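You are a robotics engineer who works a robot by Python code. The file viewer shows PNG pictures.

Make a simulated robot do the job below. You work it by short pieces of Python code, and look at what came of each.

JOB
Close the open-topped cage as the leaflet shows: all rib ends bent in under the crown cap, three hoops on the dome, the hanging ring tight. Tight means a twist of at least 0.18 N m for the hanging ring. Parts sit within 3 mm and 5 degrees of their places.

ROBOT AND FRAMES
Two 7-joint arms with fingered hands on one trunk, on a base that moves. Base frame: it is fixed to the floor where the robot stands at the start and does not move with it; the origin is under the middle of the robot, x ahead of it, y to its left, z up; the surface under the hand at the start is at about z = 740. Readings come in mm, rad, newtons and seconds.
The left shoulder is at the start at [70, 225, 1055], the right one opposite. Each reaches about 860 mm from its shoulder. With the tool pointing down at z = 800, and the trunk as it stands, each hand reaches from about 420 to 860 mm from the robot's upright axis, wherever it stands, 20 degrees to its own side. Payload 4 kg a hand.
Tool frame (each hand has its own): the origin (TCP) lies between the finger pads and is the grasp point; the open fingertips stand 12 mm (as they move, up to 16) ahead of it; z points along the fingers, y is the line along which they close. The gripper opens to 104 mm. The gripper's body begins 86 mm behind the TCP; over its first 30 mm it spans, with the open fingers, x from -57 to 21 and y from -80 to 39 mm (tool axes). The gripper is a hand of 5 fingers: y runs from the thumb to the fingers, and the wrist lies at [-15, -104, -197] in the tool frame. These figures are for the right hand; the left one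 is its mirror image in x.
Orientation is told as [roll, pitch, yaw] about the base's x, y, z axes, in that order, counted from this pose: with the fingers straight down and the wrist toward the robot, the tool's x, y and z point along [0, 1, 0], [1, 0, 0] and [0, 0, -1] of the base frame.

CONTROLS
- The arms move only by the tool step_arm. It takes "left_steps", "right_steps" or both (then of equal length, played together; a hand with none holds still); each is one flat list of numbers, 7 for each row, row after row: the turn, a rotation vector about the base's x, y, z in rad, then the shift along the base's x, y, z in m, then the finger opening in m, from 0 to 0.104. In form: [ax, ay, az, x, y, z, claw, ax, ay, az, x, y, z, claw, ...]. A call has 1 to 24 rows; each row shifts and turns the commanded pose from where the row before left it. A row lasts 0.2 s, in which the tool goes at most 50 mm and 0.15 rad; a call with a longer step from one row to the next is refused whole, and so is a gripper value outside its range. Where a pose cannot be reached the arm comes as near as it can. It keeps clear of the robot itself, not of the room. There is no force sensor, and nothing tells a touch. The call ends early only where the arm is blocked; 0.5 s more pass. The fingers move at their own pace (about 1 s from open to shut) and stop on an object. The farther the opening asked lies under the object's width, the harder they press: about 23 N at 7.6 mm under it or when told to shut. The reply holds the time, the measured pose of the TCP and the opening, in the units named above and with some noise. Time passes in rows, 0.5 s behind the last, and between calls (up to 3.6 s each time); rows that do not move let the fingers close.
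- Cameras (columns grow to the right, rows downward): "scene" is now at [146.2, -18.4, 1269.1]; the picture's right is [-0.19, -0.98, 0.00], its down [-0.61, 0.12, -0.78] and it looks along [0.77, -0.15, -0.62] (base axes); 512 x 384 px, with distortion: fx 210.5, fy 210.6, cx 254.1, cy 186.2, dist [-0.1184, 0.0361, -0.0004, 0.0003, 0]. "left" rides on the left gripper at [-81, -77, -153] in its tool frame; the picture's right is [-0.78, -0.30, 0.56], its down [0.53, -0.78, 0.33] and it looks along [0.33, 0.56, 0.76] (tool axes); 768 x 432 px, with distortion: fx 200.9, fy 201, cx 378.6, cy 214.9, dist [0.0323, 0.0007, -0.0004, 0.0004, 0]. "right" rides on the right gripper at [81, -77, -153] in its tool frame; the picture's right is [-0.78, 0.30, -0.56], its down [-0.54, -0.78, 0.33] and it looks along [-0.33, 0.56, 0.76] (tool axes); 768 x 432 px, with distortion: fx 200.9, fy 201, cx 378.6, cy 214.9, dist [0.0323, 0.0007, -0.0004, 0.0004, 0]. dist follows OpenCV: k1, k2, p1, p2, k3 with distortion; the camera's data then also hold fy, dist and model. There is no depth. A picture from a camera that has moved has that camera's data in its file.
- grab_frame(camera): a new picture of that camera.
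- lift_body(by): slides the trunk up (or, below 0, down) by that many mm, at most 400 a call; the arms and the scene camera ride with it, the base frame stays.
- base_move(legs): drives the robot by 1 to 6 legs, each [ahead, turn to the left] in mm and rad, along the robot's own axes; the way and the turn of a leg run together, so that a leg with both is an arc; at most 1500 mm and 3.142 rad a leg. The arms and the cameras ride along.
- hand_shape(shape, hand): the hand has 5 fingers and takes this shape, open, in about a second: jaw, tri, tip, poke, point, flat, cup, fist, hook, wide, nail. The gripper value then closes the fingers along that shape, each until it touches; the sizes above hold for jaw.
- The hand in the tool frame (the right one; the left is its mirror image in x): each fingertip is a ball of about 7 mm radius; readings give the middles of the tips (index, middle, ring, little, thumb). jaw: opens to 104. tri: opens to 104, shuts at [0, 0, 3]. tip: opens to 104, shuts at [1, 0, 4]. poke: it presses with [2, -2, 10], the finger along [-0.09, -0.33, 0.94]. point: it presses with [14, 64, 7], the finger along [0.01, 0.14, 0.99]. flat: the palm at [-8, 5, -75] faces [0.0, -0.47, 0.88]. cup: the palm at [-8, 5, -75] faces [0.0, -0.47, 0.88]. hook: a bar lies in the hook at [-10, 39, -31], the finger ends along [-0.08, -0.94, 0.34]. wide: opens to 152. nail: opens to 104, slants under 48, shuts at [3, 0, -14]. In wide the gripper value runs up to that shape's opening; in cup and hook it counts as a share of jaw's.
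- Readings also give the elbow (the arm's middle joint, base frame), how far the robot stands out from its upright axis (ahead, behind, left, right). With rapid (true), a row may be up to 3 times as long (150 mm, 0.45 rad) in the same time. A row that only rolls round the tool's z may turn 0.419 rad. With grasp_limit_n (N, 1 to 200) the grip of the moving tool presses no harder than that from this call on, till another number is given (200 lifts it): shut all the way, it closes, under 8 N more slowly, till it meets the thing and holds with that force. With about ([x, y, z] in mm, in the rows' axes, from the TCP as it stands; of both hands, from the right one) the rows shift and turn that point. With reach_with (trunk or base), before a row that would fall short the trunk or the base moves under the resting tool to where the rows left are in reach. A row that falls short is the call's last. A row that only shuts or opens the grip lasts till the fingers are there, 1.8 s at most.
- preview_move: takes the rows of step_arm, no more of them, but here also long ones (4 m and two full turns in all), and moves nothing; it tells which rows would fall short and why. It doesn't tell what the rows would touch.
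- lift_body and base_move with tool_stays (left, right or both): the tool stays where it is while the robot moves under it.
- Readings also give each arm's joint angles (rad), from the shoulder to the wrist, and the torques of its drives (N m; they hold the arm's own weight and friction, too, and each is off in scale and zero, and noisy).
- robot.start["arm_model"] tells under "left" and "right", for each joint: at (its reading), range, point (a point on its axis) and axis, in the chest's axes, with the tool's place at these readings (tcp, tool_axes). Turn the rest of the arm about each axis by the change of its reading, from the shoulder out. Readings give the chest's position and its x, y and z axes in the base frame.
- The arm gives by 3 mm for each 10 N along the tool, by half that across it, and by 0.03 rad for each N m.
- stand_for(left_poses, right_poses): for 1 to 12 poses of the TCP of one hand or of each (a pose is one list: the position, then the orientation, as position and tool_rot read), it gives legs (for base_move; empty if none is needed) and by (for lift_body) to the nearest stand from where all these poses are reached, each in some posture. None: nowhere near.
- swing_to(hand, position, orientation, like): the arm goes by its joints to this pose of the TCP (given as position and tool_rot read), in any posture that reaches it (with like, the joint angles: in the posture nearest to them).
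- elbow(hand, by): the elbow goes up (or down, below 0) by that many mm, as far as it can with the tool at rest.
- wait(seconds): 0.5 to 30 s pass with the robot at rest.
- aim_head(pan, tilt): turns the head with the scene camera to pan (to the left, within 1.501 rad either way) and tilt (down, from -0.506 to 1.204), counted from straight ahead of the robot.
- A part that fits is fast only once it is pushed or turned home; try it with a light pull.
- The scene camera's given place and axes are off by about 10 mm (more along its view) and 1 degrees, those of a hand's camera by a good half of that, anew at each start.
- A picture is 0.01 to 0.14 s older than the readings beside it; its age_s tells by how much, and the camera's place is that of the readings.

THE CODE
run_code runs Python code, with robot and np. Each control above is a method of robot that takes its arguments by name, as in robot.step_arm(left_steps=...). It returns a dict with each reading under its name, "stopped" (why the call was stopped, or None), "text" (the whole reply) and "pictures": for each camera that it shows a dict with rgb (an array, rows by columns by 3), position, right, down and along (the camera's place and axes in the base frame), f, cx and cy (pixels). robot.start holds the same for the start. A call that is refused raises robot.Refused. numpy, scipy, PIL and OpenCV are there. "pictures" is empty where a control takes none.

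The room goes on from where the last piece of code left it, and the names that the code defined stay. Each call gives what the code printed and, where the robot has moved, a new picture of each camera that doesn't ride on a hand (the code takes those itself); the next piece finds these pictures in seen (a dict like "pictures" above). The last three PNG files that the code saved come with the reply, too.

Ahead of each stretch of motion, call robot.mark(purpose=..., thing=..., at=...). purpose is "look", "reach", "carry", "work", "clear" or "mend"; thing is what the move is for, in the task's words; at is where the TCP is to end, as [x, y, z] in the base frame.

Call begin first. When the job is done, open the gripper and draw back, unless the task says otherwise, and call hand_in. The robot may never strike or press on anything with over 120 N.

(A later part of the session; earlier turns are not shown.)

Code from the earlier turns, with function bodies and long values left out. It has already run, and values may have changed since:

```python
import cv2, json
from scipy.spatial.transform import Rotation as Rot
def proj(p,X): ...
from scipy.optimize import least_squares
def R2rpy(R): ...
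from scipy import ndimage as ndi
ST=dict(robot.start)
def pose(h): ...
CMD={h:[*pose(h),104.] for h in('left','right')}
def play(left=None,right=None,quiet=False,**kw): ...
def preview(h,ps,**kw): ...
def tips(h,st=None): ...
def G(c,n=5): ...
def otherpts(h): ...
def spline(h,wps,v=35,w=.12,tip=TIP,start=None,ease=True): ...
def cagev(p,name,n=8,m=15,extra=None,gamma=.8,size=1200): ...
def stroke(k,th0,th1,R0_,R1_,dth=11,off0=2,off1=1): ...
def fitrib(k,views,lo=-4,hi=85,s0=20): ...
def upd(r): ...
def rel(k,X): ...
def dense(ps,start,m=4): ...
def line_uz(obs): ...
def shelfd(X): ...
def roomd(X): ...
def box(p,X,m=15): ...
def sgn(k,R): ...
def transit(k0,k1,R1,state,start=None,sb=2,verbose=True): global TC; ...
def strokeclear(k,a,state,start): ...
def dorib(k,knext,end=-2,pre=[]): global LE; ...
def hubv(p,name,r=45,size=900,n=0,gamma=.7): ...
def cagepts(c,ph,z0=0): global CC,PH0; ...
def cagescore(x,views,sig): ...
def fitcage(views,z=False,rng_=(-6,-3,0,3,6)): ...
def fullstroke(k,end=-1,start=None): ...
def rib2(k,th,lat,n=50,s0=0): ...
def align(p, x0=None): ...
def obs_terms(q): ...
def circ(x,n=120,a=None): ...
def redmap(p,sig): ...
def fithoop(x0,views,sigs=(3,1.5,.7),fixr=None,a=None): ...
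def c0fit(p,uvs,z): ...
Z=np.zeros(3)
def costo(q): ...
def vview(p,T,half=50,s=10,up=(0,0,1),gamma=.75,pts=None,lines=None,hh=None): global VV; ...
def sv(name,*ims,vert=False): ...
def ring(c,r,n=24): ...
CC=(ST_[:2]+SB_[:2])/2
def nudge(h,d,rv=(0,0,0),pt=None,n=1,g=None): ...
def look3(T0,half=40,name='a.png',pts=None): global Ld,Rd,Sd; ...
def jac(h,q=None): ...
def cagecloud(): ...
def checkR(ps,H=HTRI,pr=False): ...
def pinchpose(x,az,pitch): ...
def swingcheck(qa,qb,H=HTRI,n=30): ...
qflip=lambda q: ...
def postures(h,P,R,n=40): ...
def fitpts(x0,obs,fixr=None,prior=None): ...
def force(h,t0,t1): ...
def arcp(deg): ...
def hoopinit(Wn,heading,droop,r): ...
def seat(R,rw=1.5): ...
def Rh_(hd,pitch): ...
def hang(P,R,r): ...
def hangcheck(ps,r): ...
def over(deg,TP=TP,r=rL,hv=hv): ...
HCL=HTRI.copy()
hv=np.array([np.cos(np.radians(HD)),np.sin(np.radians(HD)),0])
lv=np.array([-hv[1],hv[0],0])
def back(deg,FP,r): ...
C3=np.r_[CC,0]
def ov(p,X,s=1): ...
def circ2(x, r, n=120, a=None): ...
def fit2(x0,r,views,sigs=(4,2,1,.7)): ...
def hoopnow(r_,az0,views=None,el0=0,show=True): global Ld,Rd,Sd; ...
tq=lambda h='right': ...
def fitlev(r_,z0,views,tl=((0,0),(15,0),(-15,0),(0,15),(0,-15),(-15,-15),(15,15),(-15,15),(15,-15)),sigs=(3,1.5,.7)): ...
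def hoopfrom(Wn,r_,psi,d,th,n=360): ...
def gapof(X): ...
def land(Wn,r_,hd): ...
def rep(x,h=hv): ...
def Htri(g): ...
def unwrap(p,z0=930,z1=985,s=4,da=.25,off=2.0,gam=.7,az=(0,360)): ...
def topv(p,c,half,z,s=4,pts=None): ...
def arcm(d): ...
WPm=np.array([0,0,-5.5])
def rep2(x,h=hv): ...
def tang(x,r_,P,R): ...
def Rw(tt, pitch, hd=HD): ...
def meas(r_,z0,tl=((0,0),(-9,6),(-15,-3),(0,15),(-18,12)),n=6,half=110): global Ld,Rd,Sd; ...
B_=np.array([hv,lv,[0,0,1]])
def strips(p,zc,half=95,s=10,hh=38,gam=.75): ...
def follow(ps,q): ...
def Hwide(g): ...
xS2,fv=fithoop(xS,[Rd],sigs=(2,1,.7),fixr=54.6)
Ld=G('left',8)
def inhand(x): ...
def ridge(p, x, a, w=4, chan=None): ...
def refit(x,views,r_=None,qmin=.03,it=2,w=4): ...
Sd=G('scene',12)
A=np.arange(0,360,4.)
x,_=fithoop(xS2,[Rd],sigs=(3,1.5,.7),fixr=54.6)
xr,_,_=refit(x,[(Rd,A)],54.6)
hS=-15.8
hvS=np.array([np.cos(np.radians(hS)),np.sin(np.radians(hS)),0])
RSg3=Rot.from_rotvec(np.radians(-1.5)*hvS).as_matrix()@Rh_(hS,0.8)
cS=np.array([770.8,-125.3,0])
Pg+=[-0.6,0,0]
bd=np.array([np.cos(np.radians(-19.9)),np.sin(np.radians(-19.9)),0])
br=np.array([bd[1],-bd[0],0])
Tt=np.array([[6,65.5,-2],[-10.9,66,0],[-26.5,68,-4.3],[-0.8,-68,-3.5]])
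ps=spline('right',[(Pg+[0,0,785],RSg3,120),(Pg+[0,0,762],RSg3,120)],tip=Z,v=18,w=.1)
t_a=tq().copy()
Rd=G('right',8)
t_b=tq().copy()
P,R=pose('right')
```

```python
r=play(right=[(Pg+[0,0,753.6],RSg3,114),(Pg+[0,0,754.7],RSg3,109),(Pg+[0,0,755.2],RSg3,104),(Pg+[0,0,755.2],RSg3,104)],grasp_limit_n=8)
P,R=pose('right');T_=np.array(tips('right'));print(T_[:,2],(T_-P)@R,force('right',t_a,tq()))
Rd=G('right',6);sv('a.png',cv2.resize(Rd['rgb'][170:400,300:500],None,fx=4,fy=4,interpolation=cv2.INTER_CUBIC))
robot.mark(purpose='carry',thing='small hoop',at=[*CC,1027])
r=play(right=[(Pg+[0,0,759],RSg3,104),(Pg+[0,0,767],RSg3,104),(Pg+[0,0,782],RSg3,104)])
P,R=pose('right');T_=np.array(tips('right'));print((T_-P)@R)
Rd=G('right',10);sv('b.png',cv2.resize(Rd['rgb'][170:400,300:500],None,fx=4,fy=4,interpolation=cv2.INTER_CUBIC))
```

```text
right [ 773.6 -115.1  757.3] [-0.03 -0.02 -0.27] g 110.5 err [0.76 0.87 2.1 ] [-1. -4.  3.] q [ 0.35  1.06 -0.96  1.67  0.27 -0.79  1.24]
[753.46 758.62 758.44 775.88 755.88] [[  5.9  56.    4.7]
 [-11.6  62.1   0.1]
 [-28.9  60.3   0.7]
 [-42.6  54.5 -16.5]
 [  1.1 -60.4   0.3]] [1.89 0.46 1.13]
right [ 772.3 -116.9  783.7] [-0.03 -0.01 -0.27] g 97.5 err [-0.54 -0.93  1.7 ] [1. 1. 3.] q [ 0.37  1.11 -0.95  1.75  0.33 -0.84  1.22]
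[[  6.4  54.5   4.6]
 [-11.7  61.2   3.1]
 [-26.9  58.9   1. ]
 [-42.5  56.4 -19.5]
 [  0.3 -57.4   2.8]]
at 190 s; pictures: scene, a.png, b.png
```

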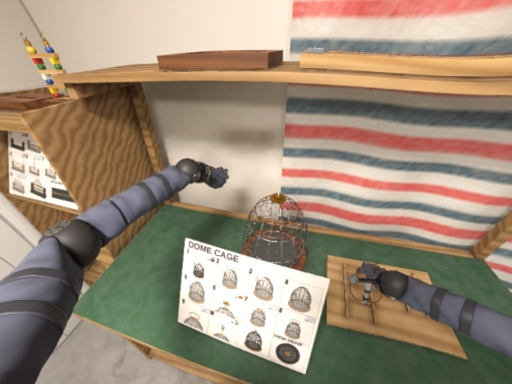

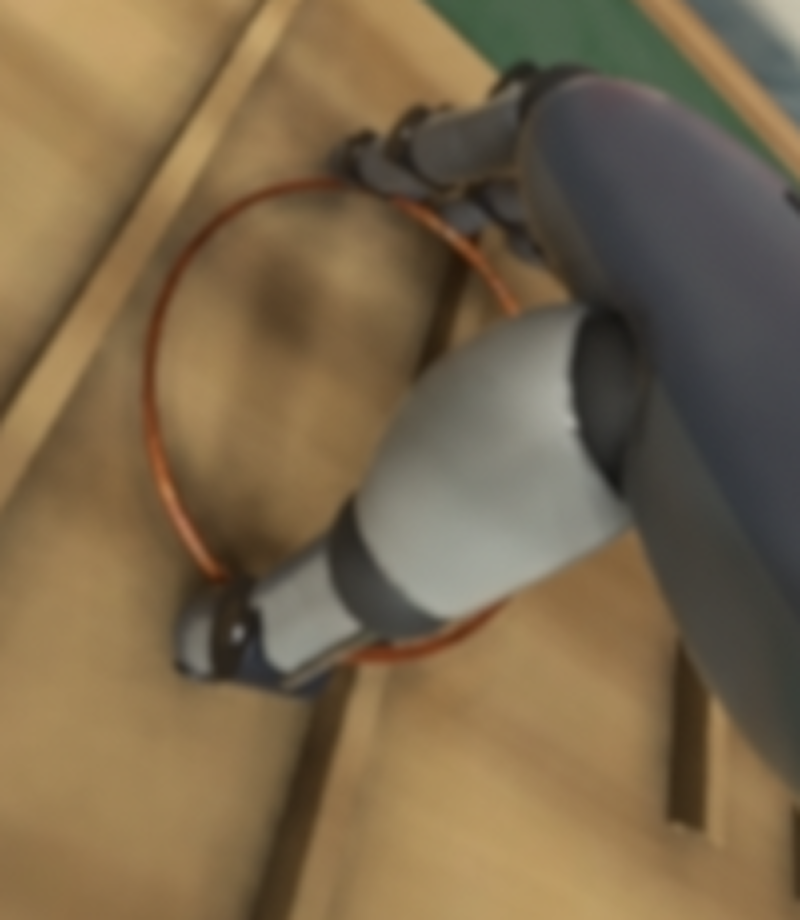

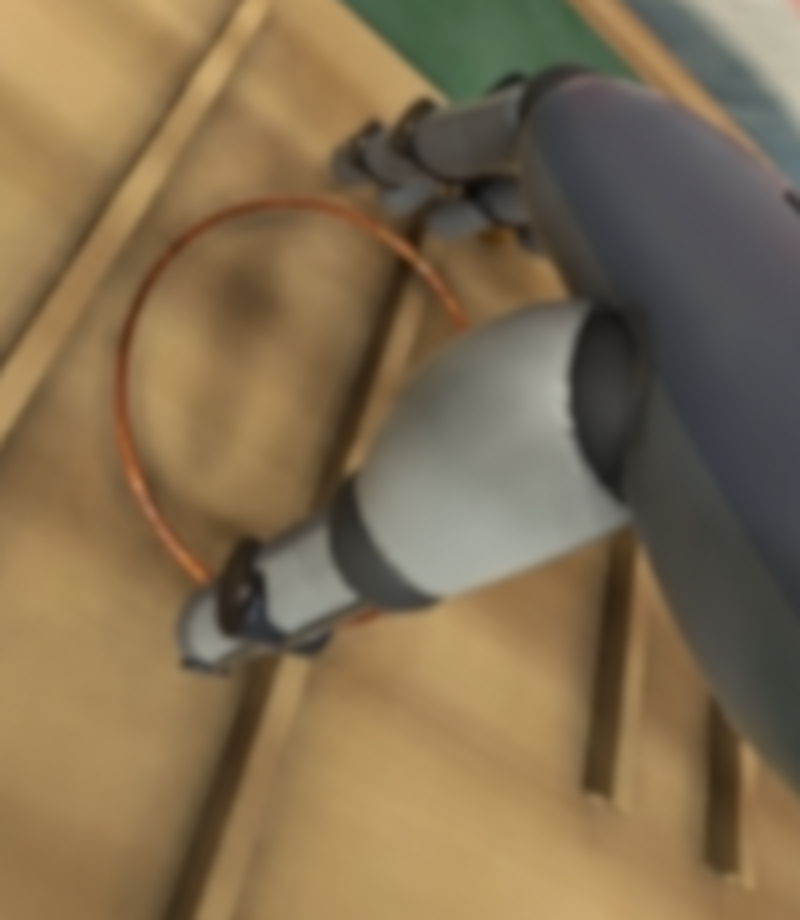

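```python
x,_=fithoop(xr,[Rd],sigs=(3,1.5,.7),fixr=54.6);print(x)
Av=np.r_[np.arange(-55,165,4.)]
xr2,e_,n_=refit(x,[(Rd,Av)],54.6);print(xr2,e_,n_)
sv('a.png',topv(Rd,[775,-140],100,757,pts=None))
Wg=circ(xr2,a=[-111])[0];print(Wg,(Wg-np.array([771.3,-152.9,0]))@br)
RP=Rh_(69,0);P,R,g=CMD['right'];Pg=np.array([Wg[0],Wg[1],760.6])
ps=spline('right',[(P*.6+Pg*.4+[0,0,18],Rh_(15,0),60),(P*.2+Pg*.8+[0,0,28],Rh_(48,0),30),(Pg+[0,0,24],RP,18)],tip=Z,v=30,w=.135)
checkR(ps,Htri(60),pr=True);print(preview('right',ps))
```

```text
[ 769.25 -134.    758.17   54.6   -15.55    5.73]
[ 770.02 -134.86  756.24   54.6   -17.22    4.65] 0.1323379220899248 52
[ 750.68 -185.    765.87] 37.2038607792746
[[176.2   3.   42.8   4.  199.  463.7   0.    0.4   1.2  -1.    1.7   0.4  -0.7   1.1]
 [179.3   3.   45.4   4.  217.2 484.4   0.    0.4   1.2  -1.    1.7   0.5  -0.6   0.9]
 [182.8   3.   47.4   4.  233.9 505.3   0.    0.5   1.3  -1.1   1.7   0.7  -0.4   0.6]
 [186.5   3.   48.4   4.  237.3 526.2   0.    0.6   1.3  -1.2   1.6   1.1  -0.4   0.2]
 [190.7   3.   49.    4.  237.7 537.5   0.    0.6   1.3  -1.2   1.5   1.5  -0.4  -0.3]
 [195.4   5.   49.4   4.  236.4 542.9   0.    0.5   1.3  -1.1   1.5   1.8  -0.4  -0.7]
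 [200.6   5.   49.7   4.  234.8 548.6   0.    0.5   1.2  -1.    1.4   1.9  -0.6  -1. ]
 [206.2   5.   49.9   4.  233.1 554.6   0.    0.5   1.2  -1.    1.3   2.   -0.7  -1.2]
 [211.3   6.   49.1   4.  230.6 558.9   0.    0.5   1.2  -0.9   1.3   2.1  -0.8  -1.4]
 [214.2   6.   45.9   4.  226.2 563.    0.    0.5   1.1  -0.9   1.2   2.1  -1.   -1.5]
 [216.5   6.   42.9   4.  222.5 565.8   0.    0.6   1.1  -0.9   1.1   2.1  -1.1  -1.6]
 [217.5   6.   41.6   4.  221.  567.    0.    0.6   1.1  -0.9   1.1   2.1  -1.1  -1.7]]
cage 176.2 (row 0) room 42 (row 11 part 4) arm 199 other 464 ikerr 0.0 q6 1.09 n=12 end q [ 0.57  1.08 -0.92  1.06  2.05 -1.09 -1.67]
every row is in reach
right fingertips at the last pose, as now bent (base frame): [[765.0, -129.0, 782.0], [782.0, -134.0, 781.0], [797.0, -139.0, 785.0], [811.0, -147.0, 804.0], [729.0, -240.0, 782.0]]
at 190 s; pictures: scene, a.png
```

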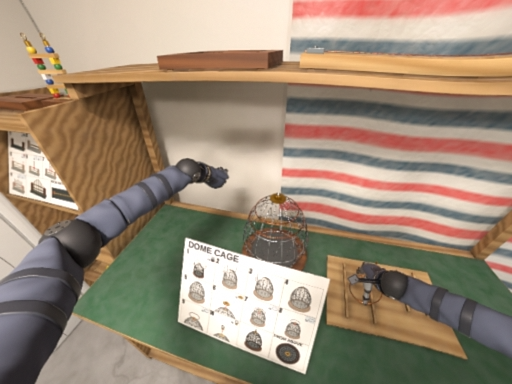

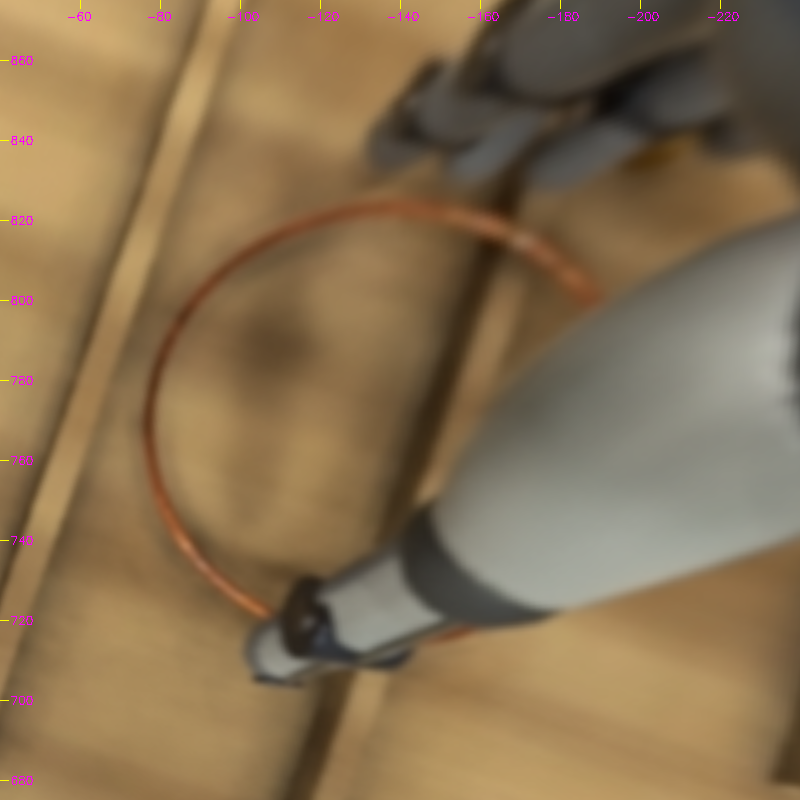

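```python
robot.mark(purpose='mend',thing='small hoop',at=[Pg[0],Pg[1],761])
r=upd(robot.hand_shape(shape='tri',hand='right'));CMD['right'][2]=104
P,R,g=CMD['right']
ps=spline('right',[(P*.6+Pg*.4+[0,0,18],Rh_(15,0),60),(P*.2+Pg*.8+[0,0,28],Rh_(48,0),30),(Pg+[0,0,24],RP,18)],tip=Z,v=30,w=.135)
r=play(right=ps)
Rd=G('right',10);P,R=pose('right');T_=np.array(tips('right'));print((T_-P)@R)
x,_=fithoop(xr2,[Rd],sigs=(2,1,.7),fixr=54.6);print(x)
xr3,e_,n_=refit(x,[(Rd,np.arange(30,290,4.))],54.6);print(xr3,e_,n_,circ(xr3,a=[-111]))
sv('a.png',cv2.resize(ov(Rd,np.vstack([circ(xr3,36),T_]),4)[700:1400,1100:1900],None,fx=1.3,fy=1.3,interpolation=cv2.INTER_CUBIC))
```

```text
right [ 751.3 -184.4  784.6] [ 0.   -0.    1.21] g 18.8 err [0.62 0.6  0.  ] [4. 1. 3.] q [ 0.67  1.1  -1.1   1.05  2.16 -1.04 -1.71]
[[  8.7  16.2   4. ]
 [ -8.5  15.9   3.6]
 [-25.1  -6.4 -55. ]
 [-35.4  -7.5 -62.1]
 [  0.4 -17.5   3.2]]
[ 769.79 -136.48  755.81   54.6   -14.93    4.77]
[ 769.36 -137.1   757.08   54.6   -15.63    5.17] 0.3888863857055267 53 [[ 750.03 -187.37  766.02]]
at 194 s; pictures: scene, a.png
```

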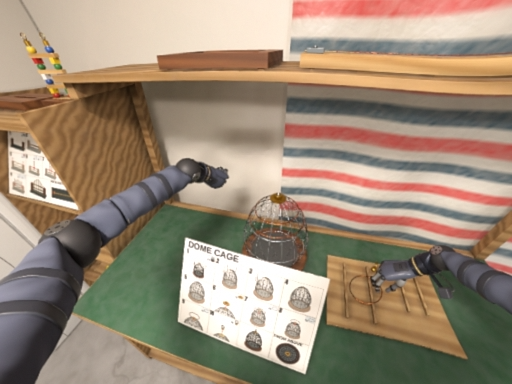

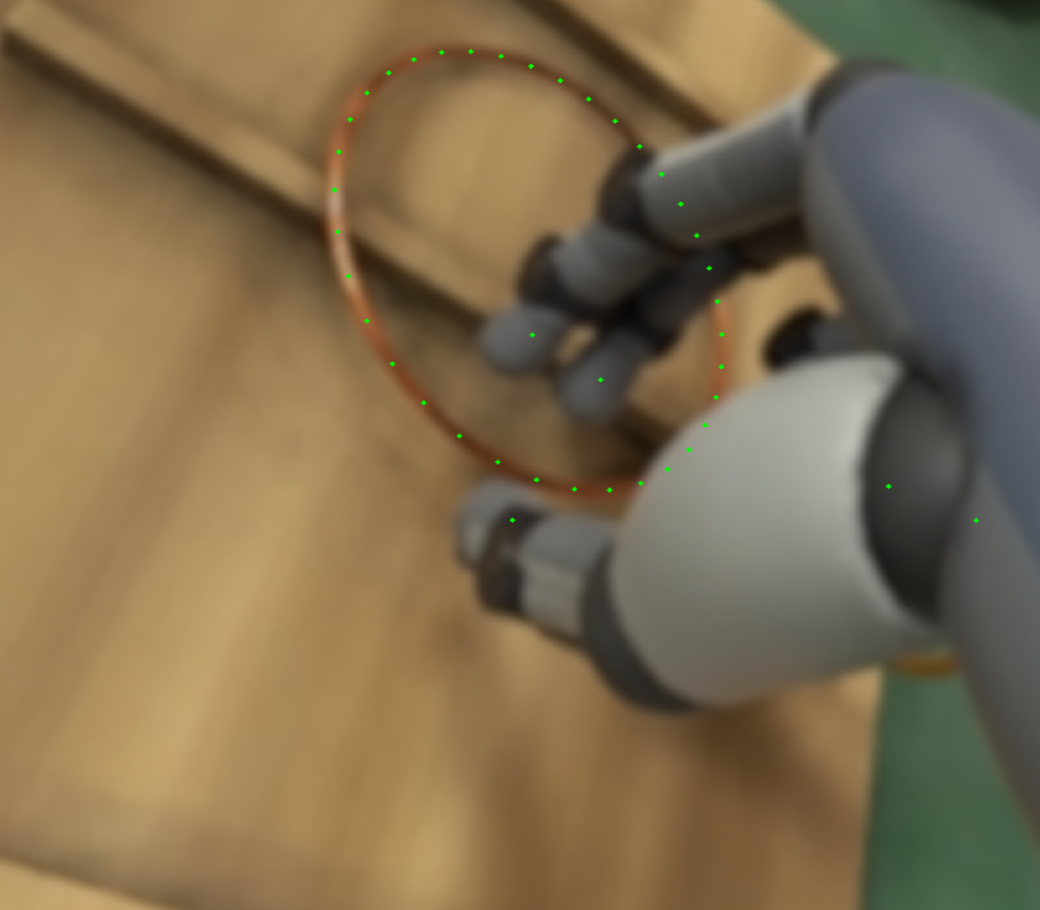

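```python
Pg=np.array([750.2,-186.2,761.0]);rS=54.6
r=play(right=[(Pg+[0,0,9],RP,18),(Pg,RP,18),(Pg,RP,18)],quiet=True)
r=play(right=[(Pg,RP,0)],grasp_limit_n=10)
P,R=pose('right');print((np.array(tips('right'))-P)@R)
Rd=G('right',6);sv('c.png',vview(Rd,P,45,8,up=(1,0,0),pts=tips('right')))
LP=circ(xr3,a=[69])[0];LP[2]=749.5;yds=np.array([-np.cos(np.radians(69)),-np.sin(np.radians(69)),0])
def arcs(d):a=np.radians(d);return LP+109.2*(yds*np.cos(a)+np.array([0,0,np.sin(a)]))
print(LP,arcs(9),Pg+RP@WPm)
s1=spline('right',[(arcs(d),RP,0) for d in(22,38,54,70)]+[(arcs(84)+[0,0,8],RP,0),(arcs(90)+[4,8,45],Rh_(68,5),0),(arcs(90)+[12,25,100],Rh_(66,12),0)],tip=WPm,v=22)
checkR(s1,HCL)
```

```text
right [ 750.  -185.8  760.3] [ 0.   -0.    1.21] g 0.0 err [-0.2  0.4 -0.7] [3. 1. 1.] q [ 0.64  1.05 -1.09  0.97  2.17 -1.04 -1.77]
[[  8.    4.2   2.7]
 [ -9.5   3.3   4. ]
 [-25.1  -7.3 -57. ]
 [-36.4  -8.  -62.5]
 [ -0.4  -4.8   1.4]]
[788.7  -86.82 749.5 ] [ 750.05 -187.52  766.58] [ 750.2 -186.2  766.5]
cage 161.1 (row 9) room 39 (row 0 part 3) arm 221 other 417 ikerr 0.0 q6 1.04 n=13 end q [ 0.85  1.22 -1.03  1.52  2.15 -0.98 -1.23]
at 196 s; pictures: scene, c.png
```

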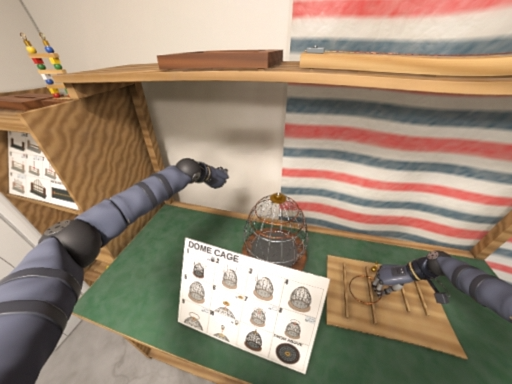

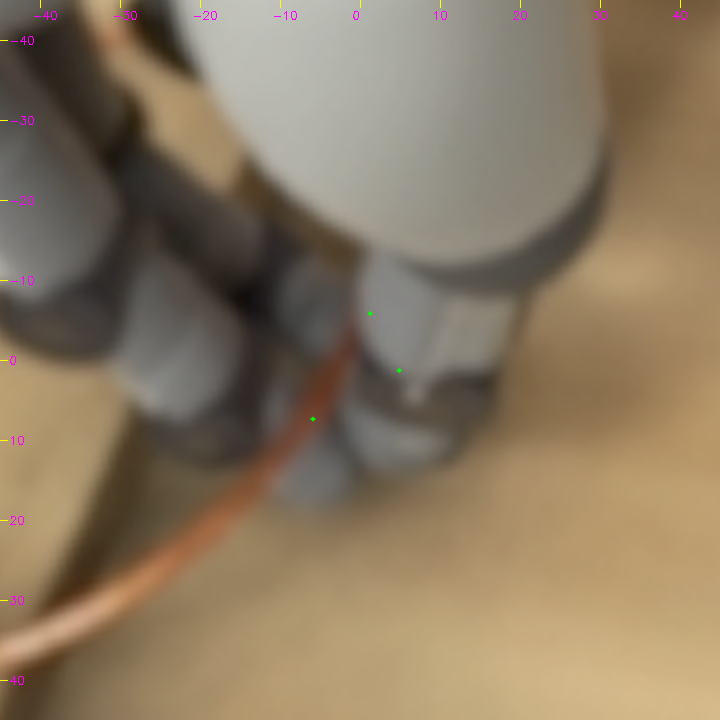

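```python
robot.mark(purpose='carry',thing='small hoop',at=(C3-hv*58+[0,0,1036]).tolist())
s2=spline('right',[([835,10,1075],Rh_(62,27),0),(C3-hv*85+lv*48+[0,0,1165],Rh_(57,41),0)],tip=WPm,v=36,start=s1[-2])
s12=s1[:-1]+s2
checkR(s12,HCL);print(hangcheck(s12[8:],rS));print(preview('right',s12))
r=play(right=s12)
x=hoopnow(rS,60,views='SRL')
P,R=pose('right');print((np.array(tips('right'))-P)@R, ST['time'],np.degrees(R2rpy(R)))
```

```text
cage 115.1 (row 21) room 39 (row 0 part 3) arm 143 other 234 ikerr 0.0 q6 1.04 n=22 end q [ 1.11  1.   -1.    1.75  2.07 -0.55 -0.71]
[[159. 157. 158. 161. 154. 144. 131. 118. 102.  89.  74.  61.  55.  53.]
 [195. 183. 171. 163. 142. 125. 113. 109. 111. 116. 123. 131. 136. 139.]]
every row is in reach
right fingertips at the last pose, as now bent (base frame): [[882.0, 141.0, 1161.0], [896.0, 132.0, 1160.0], [884.0, 83.0, 1199.0], [890.0, 73.0, 1203.0], [885.0, 130.0, 1156.0]]
right [ 886.9  132.3 1159.9] [ 0.   -0.71  1.  ] g 0.0 err [ 0.75  0.09 -0.95] [-3.  3.  4.] q [ 1.13  1.   -1.02  1.75  2.08 -0.55 -0.71]
hoop [ 884.23  127.47 1109.74   64.16   -3.1 ] -0.30911046266555786 wire in tool [-0.01  0.9  -4.99] lowest [ 882.94  124.81 1055.22] cage gap 52.59975953282479
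[[  7.8   3.2   3.7]
 [-10.3   2.2   2.6]
 [-25.4  -5.3 -65.4]
 [-37.1  -6.3 -69.9]
 [  0.   -1.9   2.1]] 201.2 [  0.06 -40.79  57.18]
at 201 s; pictures: scene, a.png, b.png, c.png
```

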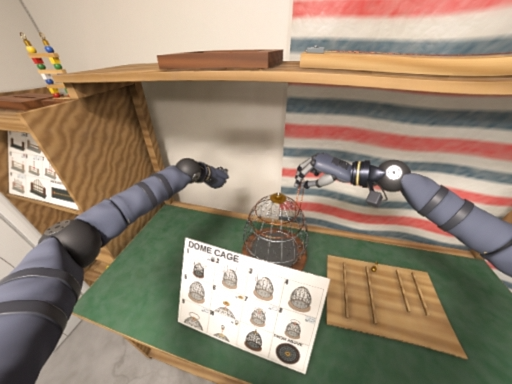

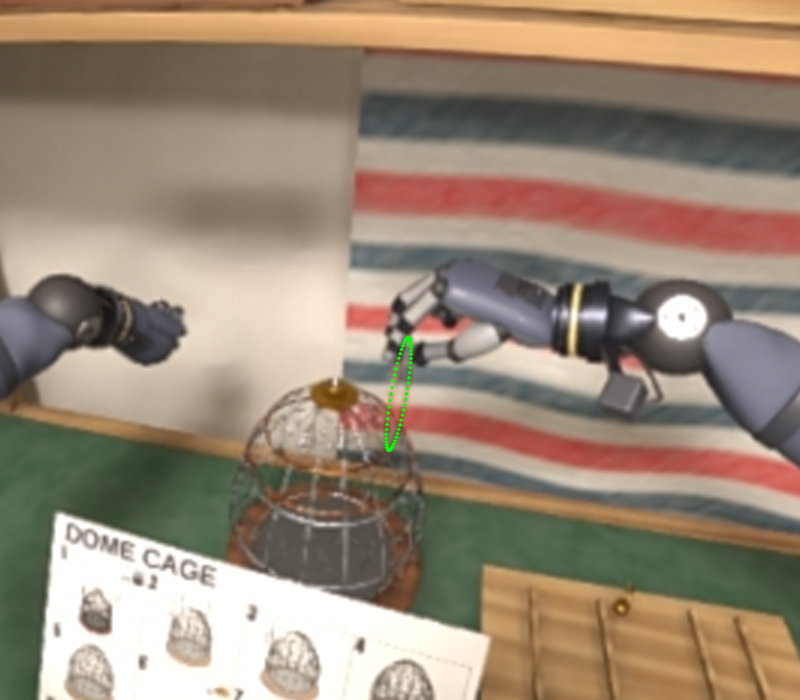

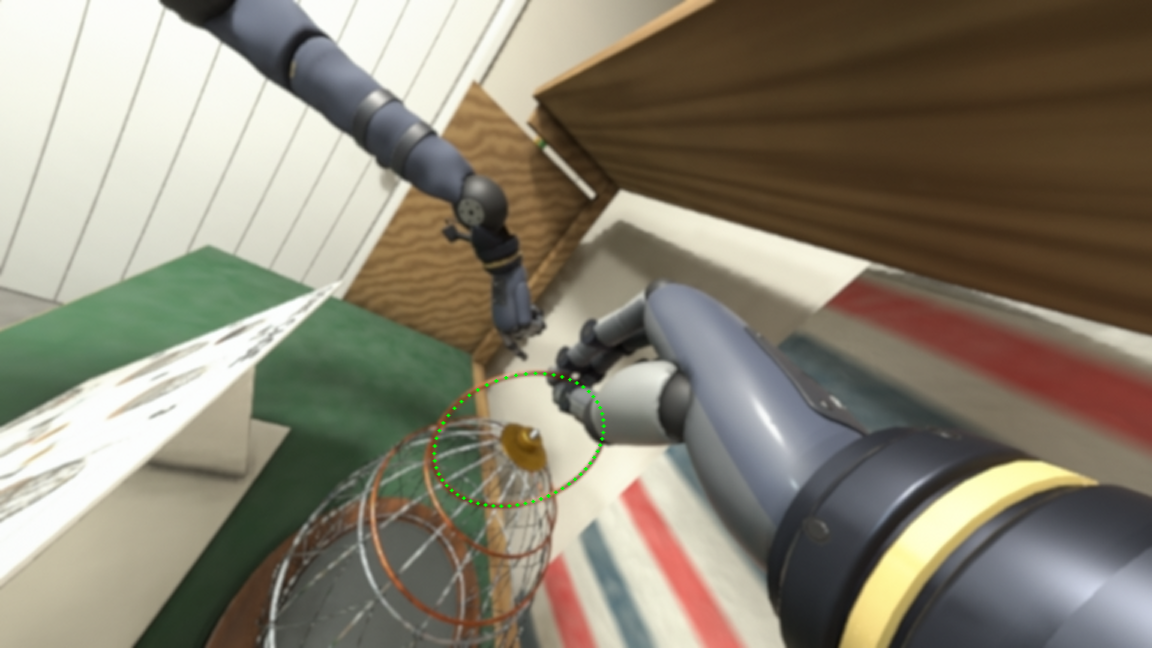

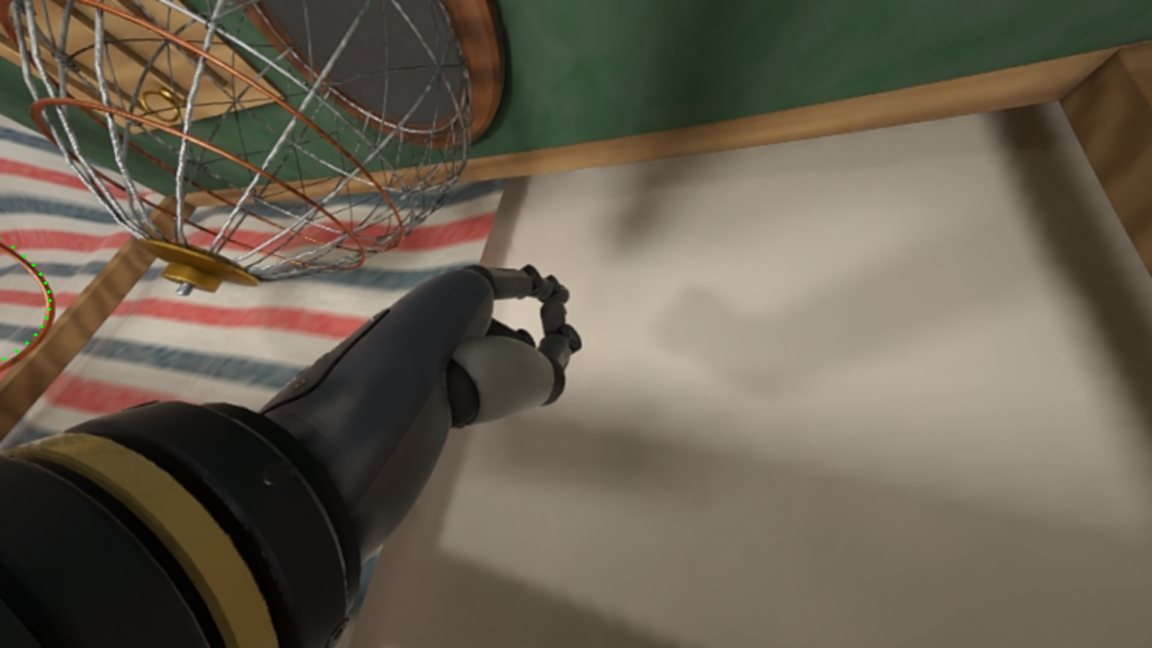

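```python
import itertools
def sim(params,r_=54.6,T=.9,dt=4e-5,vopen=40.):
    pt,hf,hn,mu,muf,gend=[np.array(a,float) for a in zip(*params)];N=len(pt);a=np.radians(47.);m=1.;I=r_**2/2;g=9810.
    Y=np.c_[np.cos(np.radians(pt)),np.sin(np.radians(pt))];Zt=np.c_[np.sin(np.radians(pt)),-np.cos(np.radians(pt))]
    far=np.c_[r_-hf*np.tan(a),hf];th=-np.arcsin((hn-hf)/(2*r_));u=np.c_[np.cos(th),np.sin(th)];c=far-r_*u;near=c-r_*u
    tcp=near-(Y*0.3+Zt*-7.3);v=np.zeros((N,2));w=np.zeros(N);k=g/.02;cd=1.2*np.sqrt(k/3);Rc=125.
    sl_=np.zeros((4,N));mind=np.full(N,99.)
    def con(i,p,vp,n,pen,vs,mu_):
        t=np.c_[-n[:,1],n[:,0]];vr=vp-vs;Fn=np.where(pen>0,np.clip(k*pen-cd*(vr*n).sum(1),0,None),0);vt=(vr*t).sum(1)
        sl_[i]=np.where(pen>0,sl_[i]+vt*dt,0);Ft=-k*sl_[i]-cd*vt*.5;lim=mu_*Fn;over=np.abs(Ft)>lim;Ft=np.clip(Ft,-lim,lim);sl_[i]=np.where(over,-Ft/k,sl_[i]);return n*Fn[:,None]+t*Ft[:,None]
    for it in range(int(T/dt)):
        t=it*dt;o=np.clip((t-.1)*vopen,0,gend/2+5.5);mv=((t>.1)&(o<gend/2+5.5))*vopen
        u=np.c_[np.cos(th),np.sin(th)];up=np.c_[-u[:,1],u[:,0]];F=np.c_[np.zeros(N),np.full(N,-g)];M=np.zeros(N)
        for i,sg in((0,1),(1,-1)):
            p=c+sg*r_*u;vp=v+sg*r_*w[:,None]*up;cc=np.array([sg*(r_-Rc*np.cos(a)),-Rc*np.sin(a)]);d=p-cc;L=np.linalg.norm(d,axis=1)
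            f=con(i,p,vp,d/L[:,None],Rc-L,0,mu)
            if sg<0:
                for j,(ty,tz,ang,sn) in enumerate(((-2-o,2.2,np.radians(36-.3*o),-1),(2.7+o,3.1,np.radians(37-.3*o),1))):
                    tp_=tcp+Y*ty[:,None]+Zt*tz;ld=Y*(sn*np.sin(ang))[:,None]-Zt*np.cos(ang)[:,None];s=np.clip(((p-tp_)*ld).sum(1),0,22);d=p-tp_-ld*s[:,None];L=np.linalg.norm(d,axis=1)
                    f=f+con(2+j,p,vp,d/L[:,None],7.5-L,Y*(sn*mv)[:,None],muf)
                    if j==0: mind=np.minimum(mind,np.linalg.norm(tp_-cc,axis=1)-Rc+2.8)
            F+=f;M+=sg*r_*(f*up).sum(1)
        v+=F*dt;w+=M/I*dt;c=c+v*dt;th=th+w*dt
    return c[:,0],c[:,1],mind,tp_
PS=list(itertools.product((45,55,62,70),(1,4),(19,),(.15,.3,.5),(.4,.7,1.1),(40,)))
e,zc,md,_=sim(PS)
e=e.reshape(4,2,3,3);zc=zc.reshape(4,2,3,3);md=md.reshape(4,2,3,3)
for i,p_ in enumerate((45,55,62,70)):
    for j,h_ in enumerate((1,4)): print(p_,h_,'e(+ = far)',e[i,j].round(1).tolist(),'z',zc[i,j].max().round(1),'thumb depth',md[i,j].min().round(1))
```

```text
45 1 e(+ = far) [[10.4, 10.3, 2.8], [9.0, 3.2, 1.6], [7.5, 1.6, 0.5]] z -0.0 thumb depth 6.4
45 4 e(+ = far) [[7.7, 7.1, 0.1], [6.5, 0.5, -1.2], [4.0, -1.1, -2.4]] z -0.0 thumb depth 9.0
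55 1 e(+ = far) [[11.8, 2.9, -7.4], [8.0, 1.3, -1.9], [1.6, 0.0, -0.9]] z 2.4 thumb depth 1.9
55 4 e(+ = far) [[10.6, 0.9, -11.5], [3.5, -0.9, -3.7], [-0.8, -2.3, -3.4]] z 4.0 thumb depth 4.7
62 1 e(+ = far) [[9.3, -1.4, -10.6], [0.9, -0.8, -5.2], [-0.5, -1.1, -1.8]] z 3.2 thumb depth -1.2
62 4 e(+ = far) [[5.8, -3.0, -15.2], [-0.7, -2.7, -8.8], [-2.4, -3.8, -4.8]] z 4.9 thumb depth 1.5
70 1 e(+ = far) [[-0.0, -4.7, -8.7], [-1.0, -2.2, -6.4], [-1.1, -1.1, -3.2]] z 1.8 thumb depth -4.5
70 4 e(+ = far) [[-2.1, -8.5, -12.6], [-3.1, -5.5, -10.2], [-4.2, -4.2, -6.6]] z 3.3 thumb depth -1.8
at 201 s; pictures: none, as the robot has not moved
```

```python
WPs=np.array([0,0.3,-6.3]);WP=WPs
FPs=C3+hv*53.4+[0,0,1025.8];R50=Rh_(50,45)
s3=spline('right',[(C3-hv*40+lv*44+[0,0,1184],Rh_(54,44),0),(C3+hv*5+lv*42+[0,0,1186],R50,0),(C3+hv*46+lv*16+[0,0,1168],R50,0),(back(87,FPs,rS)+[0,0,4],R50,0),(back(74,FPs,rS),R50,0),(back(60,FPs,rS),R50,0),(back(48,FPs,rS),Rh_(50,48),0)],tip=WPs,v=24)
checkR(s3,HCL,pr=True);print(hangcheck(s3,rS));print(preview('right',s3))
```

```text
[[112.3   1.  112.9  26.  136.5 216.    0.    1.2   1.   -1.1   1.7   2.   -0.5  -0.6]
 [109.7   1.  111.4  26.  134.  196.4   0.    1.2   0.9  -1.1   1.7   2.   -0.4  -0.6]
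 [106.8   1.  112.1  26.  132.3 173.9   0.    1.3   0.9  -1.2   1.7   1.8  -0.4  -0.4]
 [106.4   2.  113.3  26.  130.9 152.8   0.    1.3   0.8  -1.2   1.7   1.7  -0.3  -0.3]
 [102.5  18.  117.4  26.  133.  134.2   0.    1.3   0.7  -1.2   1.6   1.7  -0.3  -0.3]
 [ 89.1  19.  127.7  26.  142.2 118.9   0.    1.3   0.7  -1.2   1.5   1.8  -0.3  -0.4]
 [ 68.3  19.  145.5  26.  159.4 113.2   0.    1.2   0.6  -1.1   1.4   1.8  -0.4  -0.6]
 [ 51.3  19.  152.8  14.  169.6 109.9   0.    1.2   0.6  -1.1   1.4   1.9  -0.4  -0.7]
 [ 45.8  18.  159.7  14.  172.9 129.2   0.    1.1   0.7  -1.1   1.4   1.9  -0.4  -0.7]
 [ 33.5   2.  165.2  27.  175.5 146.6   0.    1.1   0.7  -1.    1.5   1.9  -0.4  -0.7]
 [ 25.7   2.  150.8  27.  165.6 157.6   0.    1.    0.7  -0.9   1.5   2.   -0.4  -0.9]
 [ 23.2   2.  144.1  27.  161.1 162.    0.    0.9   0.7  -0.9   1.5   2.   -0.4  -0.9]]
cage 23.2 (row 11) room 111 (row 1 part 26) arm 131 other 110 ikerr 0.0 q6 0.50 n=12 end q [ 0.94  0.75 -0.89  1.51  2.02 -0.41 -0.91]
[[ 49.  39.  28.  19.  22.  23.  15.   0.   3.   3.   2.   5.]
 [150. 159. 163. 169. 178. 187. 191. 192. 185. 179. 174. 172.]]
every row is in reach
right fingertips at the last pose, as now bent (base frame): [[960.0, 169.0, 1103.0], [973.0, 157.0, 1102.0], [949.0, 105.0, 1142.0], [955.0, 94.0, 1145.0], [963.0, 160.0, 1099.0]]
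at 201 s; pictures: scene
```

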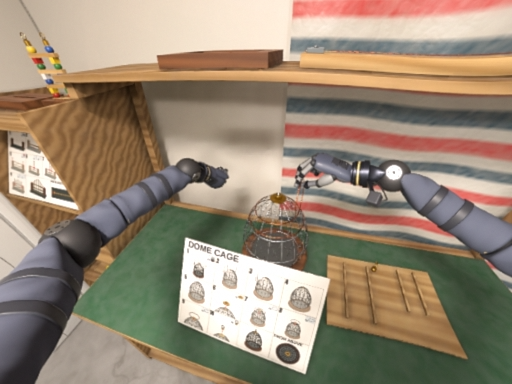

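```python
s3=spline('right',[(C3-hv*40+lv*44+[0,0,1184],Rh_(54,44),0),(C3+hv*5+lv*42+[0,0,1186],R50,0),(C3+hv*48+lv*16+[0,0,1168],R50,0),(C3+hv*55+[0,0,1140],R50,0),(back(78,FPs,rS),R50,0),(back(62,FPs,rS),R50,0),(back(46,FPs,rS),Rh_(50,48),0)],tip=WPs,v=21)
checkR(s3,HCL);print(hangcheck(s3,rS))
r=play(right=s3)
x=hoopnow(rS,58,views='SRL',el0=42);rep2(x)
P,R=pose('right');t,tt=tang(x,rS,P,R);print(t@B_.T,tt,(P+R@WP-C3)@B_.T)
```

```text
cage 22.2 (row 13) room 111 (row 1 part 26) arm 130 other 103 ikerr 0.0 q6 0.50 n=14 end q [ 0.93  0.75 -0.89  1.52  2.03 -0.41 -0.92]
[[ 50.  42.  31.  22.  19.  24.  25.  18.   6.   3.   1.   4.   3.   3.]
 [149. 157. 162. 166. 173. 181. 188. 193. 194. 188. 183. 177. 173. 171.]]
right [ 962.   158.3 1099.9] [-0.01 -0.84  0.88] g 0.0 err [ 0.32  0.22 -0.01] [-4. -2.  2.] q [ 0.93  0.75 -0.9   1.51  2.04 -0.41 -0.93]
hoop [ 981.23  183.74 1066.51   55.09   42.62] -0.31602826714515686 wire in tool [ 0.23  1.59 -8.34] lowest [1002.39  214.06 1026.34] cage gap 2.230756688261698
e_h 14.2 e_l -2.6 z 1066.5 n.l -0.9 deg
[ 0.04  1.   -0.02] [ 1.   -0.06 -0.04] [ -22.09   -0.14 1104.35]
at 205 s; pictures: scene, a.png, b.png, c.png
```

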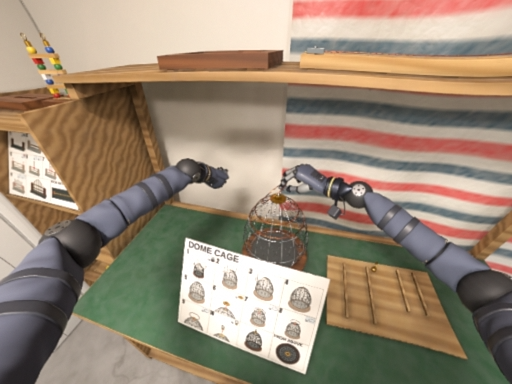

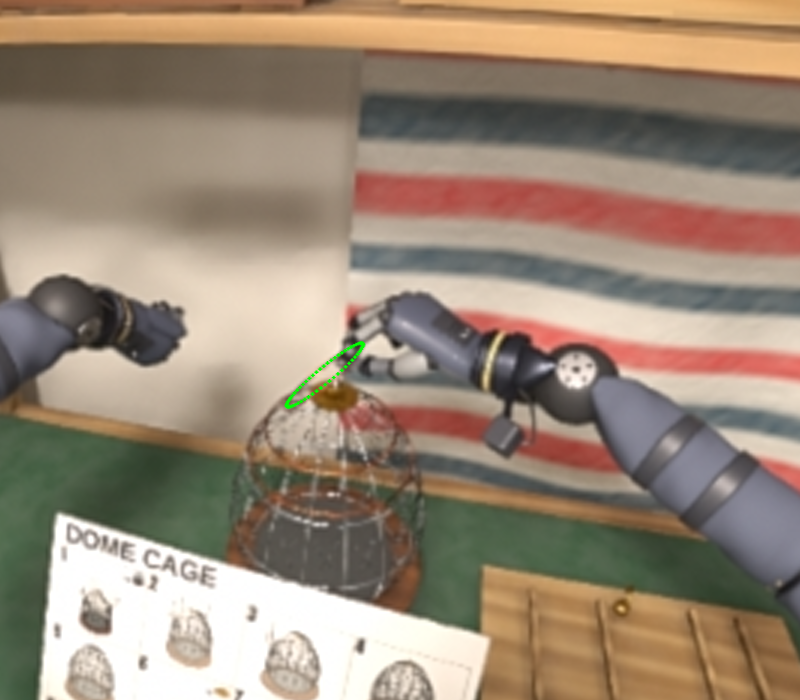

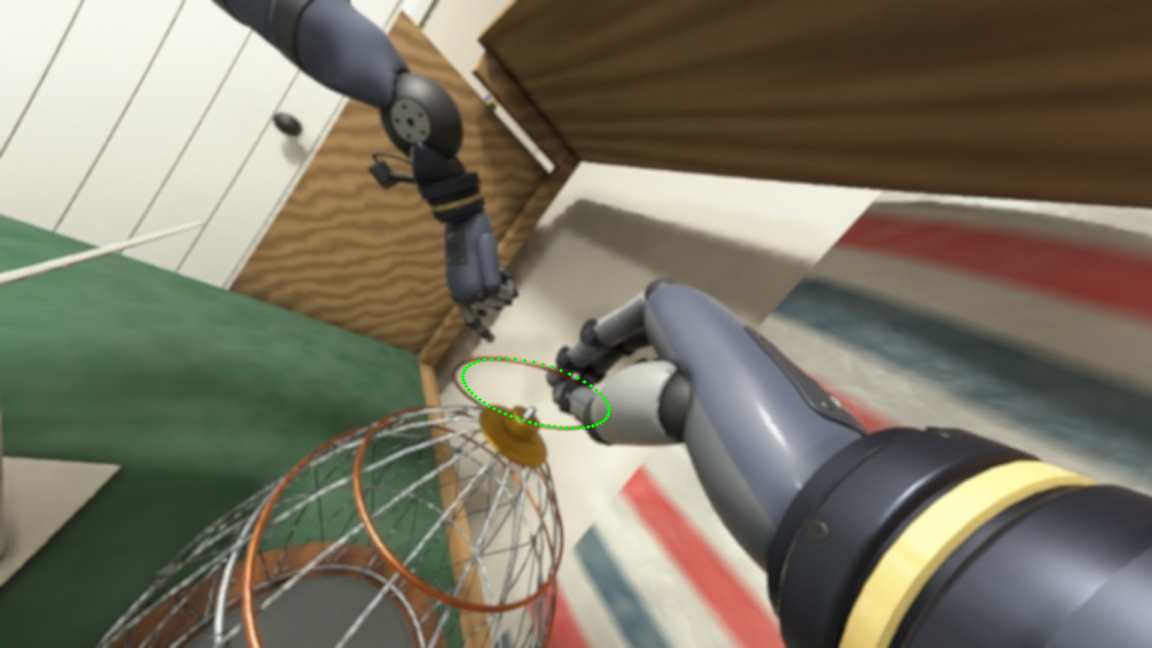

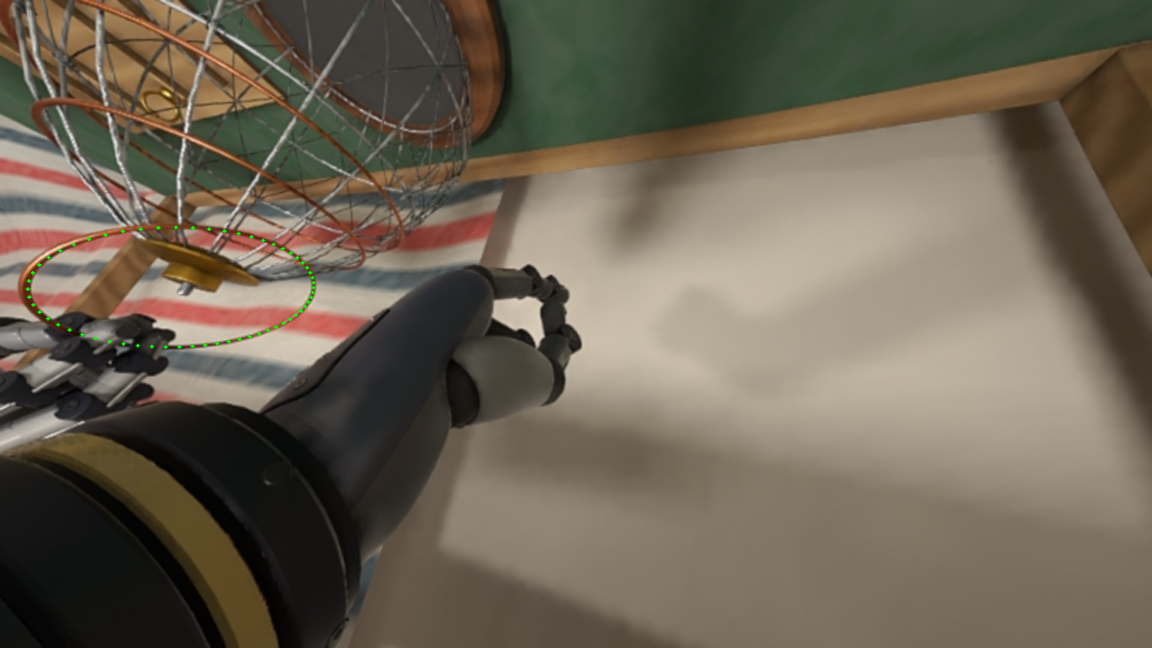

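```python
s4=spline('right',[(back(36,FPs,rS),Rw(tt,55),0),(back(25,FPs,rS),Rw(tt,63),0),(back(15,FPs,rS),Rw(tt,69),0)],tip=WPs,v=17,w=.08)
checkR(s4,HCL,pr=True)
r=play(right=s4)
x=meas(rS,1039,tl=((-20,14),(-25,5),(-15,20)),n=8,half=85)
x2,fv=fithoop(x,[Sd,Rd,Ld],sigs=(1,.7));print('free r',x2)
```

```text
[[ 21.    2.  128.   27.  148.7 171.2   0.    0.8   0.7  -0.7   1.5   2.1  -0.5  -1.1]
 [ 19.3   2.  113.6  27.  137.3 177.    0.    0.7   0.7  -0.6   1.5   2.2  -0.5  -1.3]
 [ 18.2   2.   97.1  27.  124.7 182.4   0.    0.6   0.6  -0.5   1.4   2.3  -0.6  -1.4]
 [ 11.9   2.   81.8  27.  113.8 187.6   0.    0.6   0.5  -0.4   1.4   2.4  -0.7  -1.5]
 [  9.4   2.   72.4  27.  107.6 191.2   0.    0.5   0.5  -0.4   1.3   2.4  -0.7  -1.6]
 [  8.3   2.   69.1  27.  105.  192.8   0.    0.5   0.5  -0.3   1.3   2.4  -0.8  -1.6]]
cage 8.3 (row 5) room 69 (row 5 part 27) arm 105 other 171 ikerr 0.0 q6 0.76 n=6 end q [ 0.51  0.47 -0.34  1.32  2.41 -0.76 -1.65]
right [ 947.2  133.5 1051.1] [ 0.12 -1.2   0.82] g 0.0 err [ 1.44 -1.17 -0.42] [0. 2. 1.] q [ 0.51  0.47 -0.35  1.32  2.43 -0.75 -1.65]
fit [ 971.09  172.12 1041.04   54.6   -22.2    13.56] score [np.float64(-0.325), np.float64(-0.325), np.float64(-0.325)] off [-0.15 -1.22] tilt 14.9 deg high [  53.89 -120.96 1055.09] low [  51.64   57.93 1027.  ]
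e_h -1.1 e_l -0.6 z 1041.0 pitch(far down) 14.7 roll(left up) -0.6
wire in tool [-0.22  1.08 -8.29] pinch [ -52.25   -1.86 1053.65]
free r [ 970.96  170.68 1040.83   55.24  -21.66   13.82]
at 206 s; pictures: scene, a.png, b.png
```

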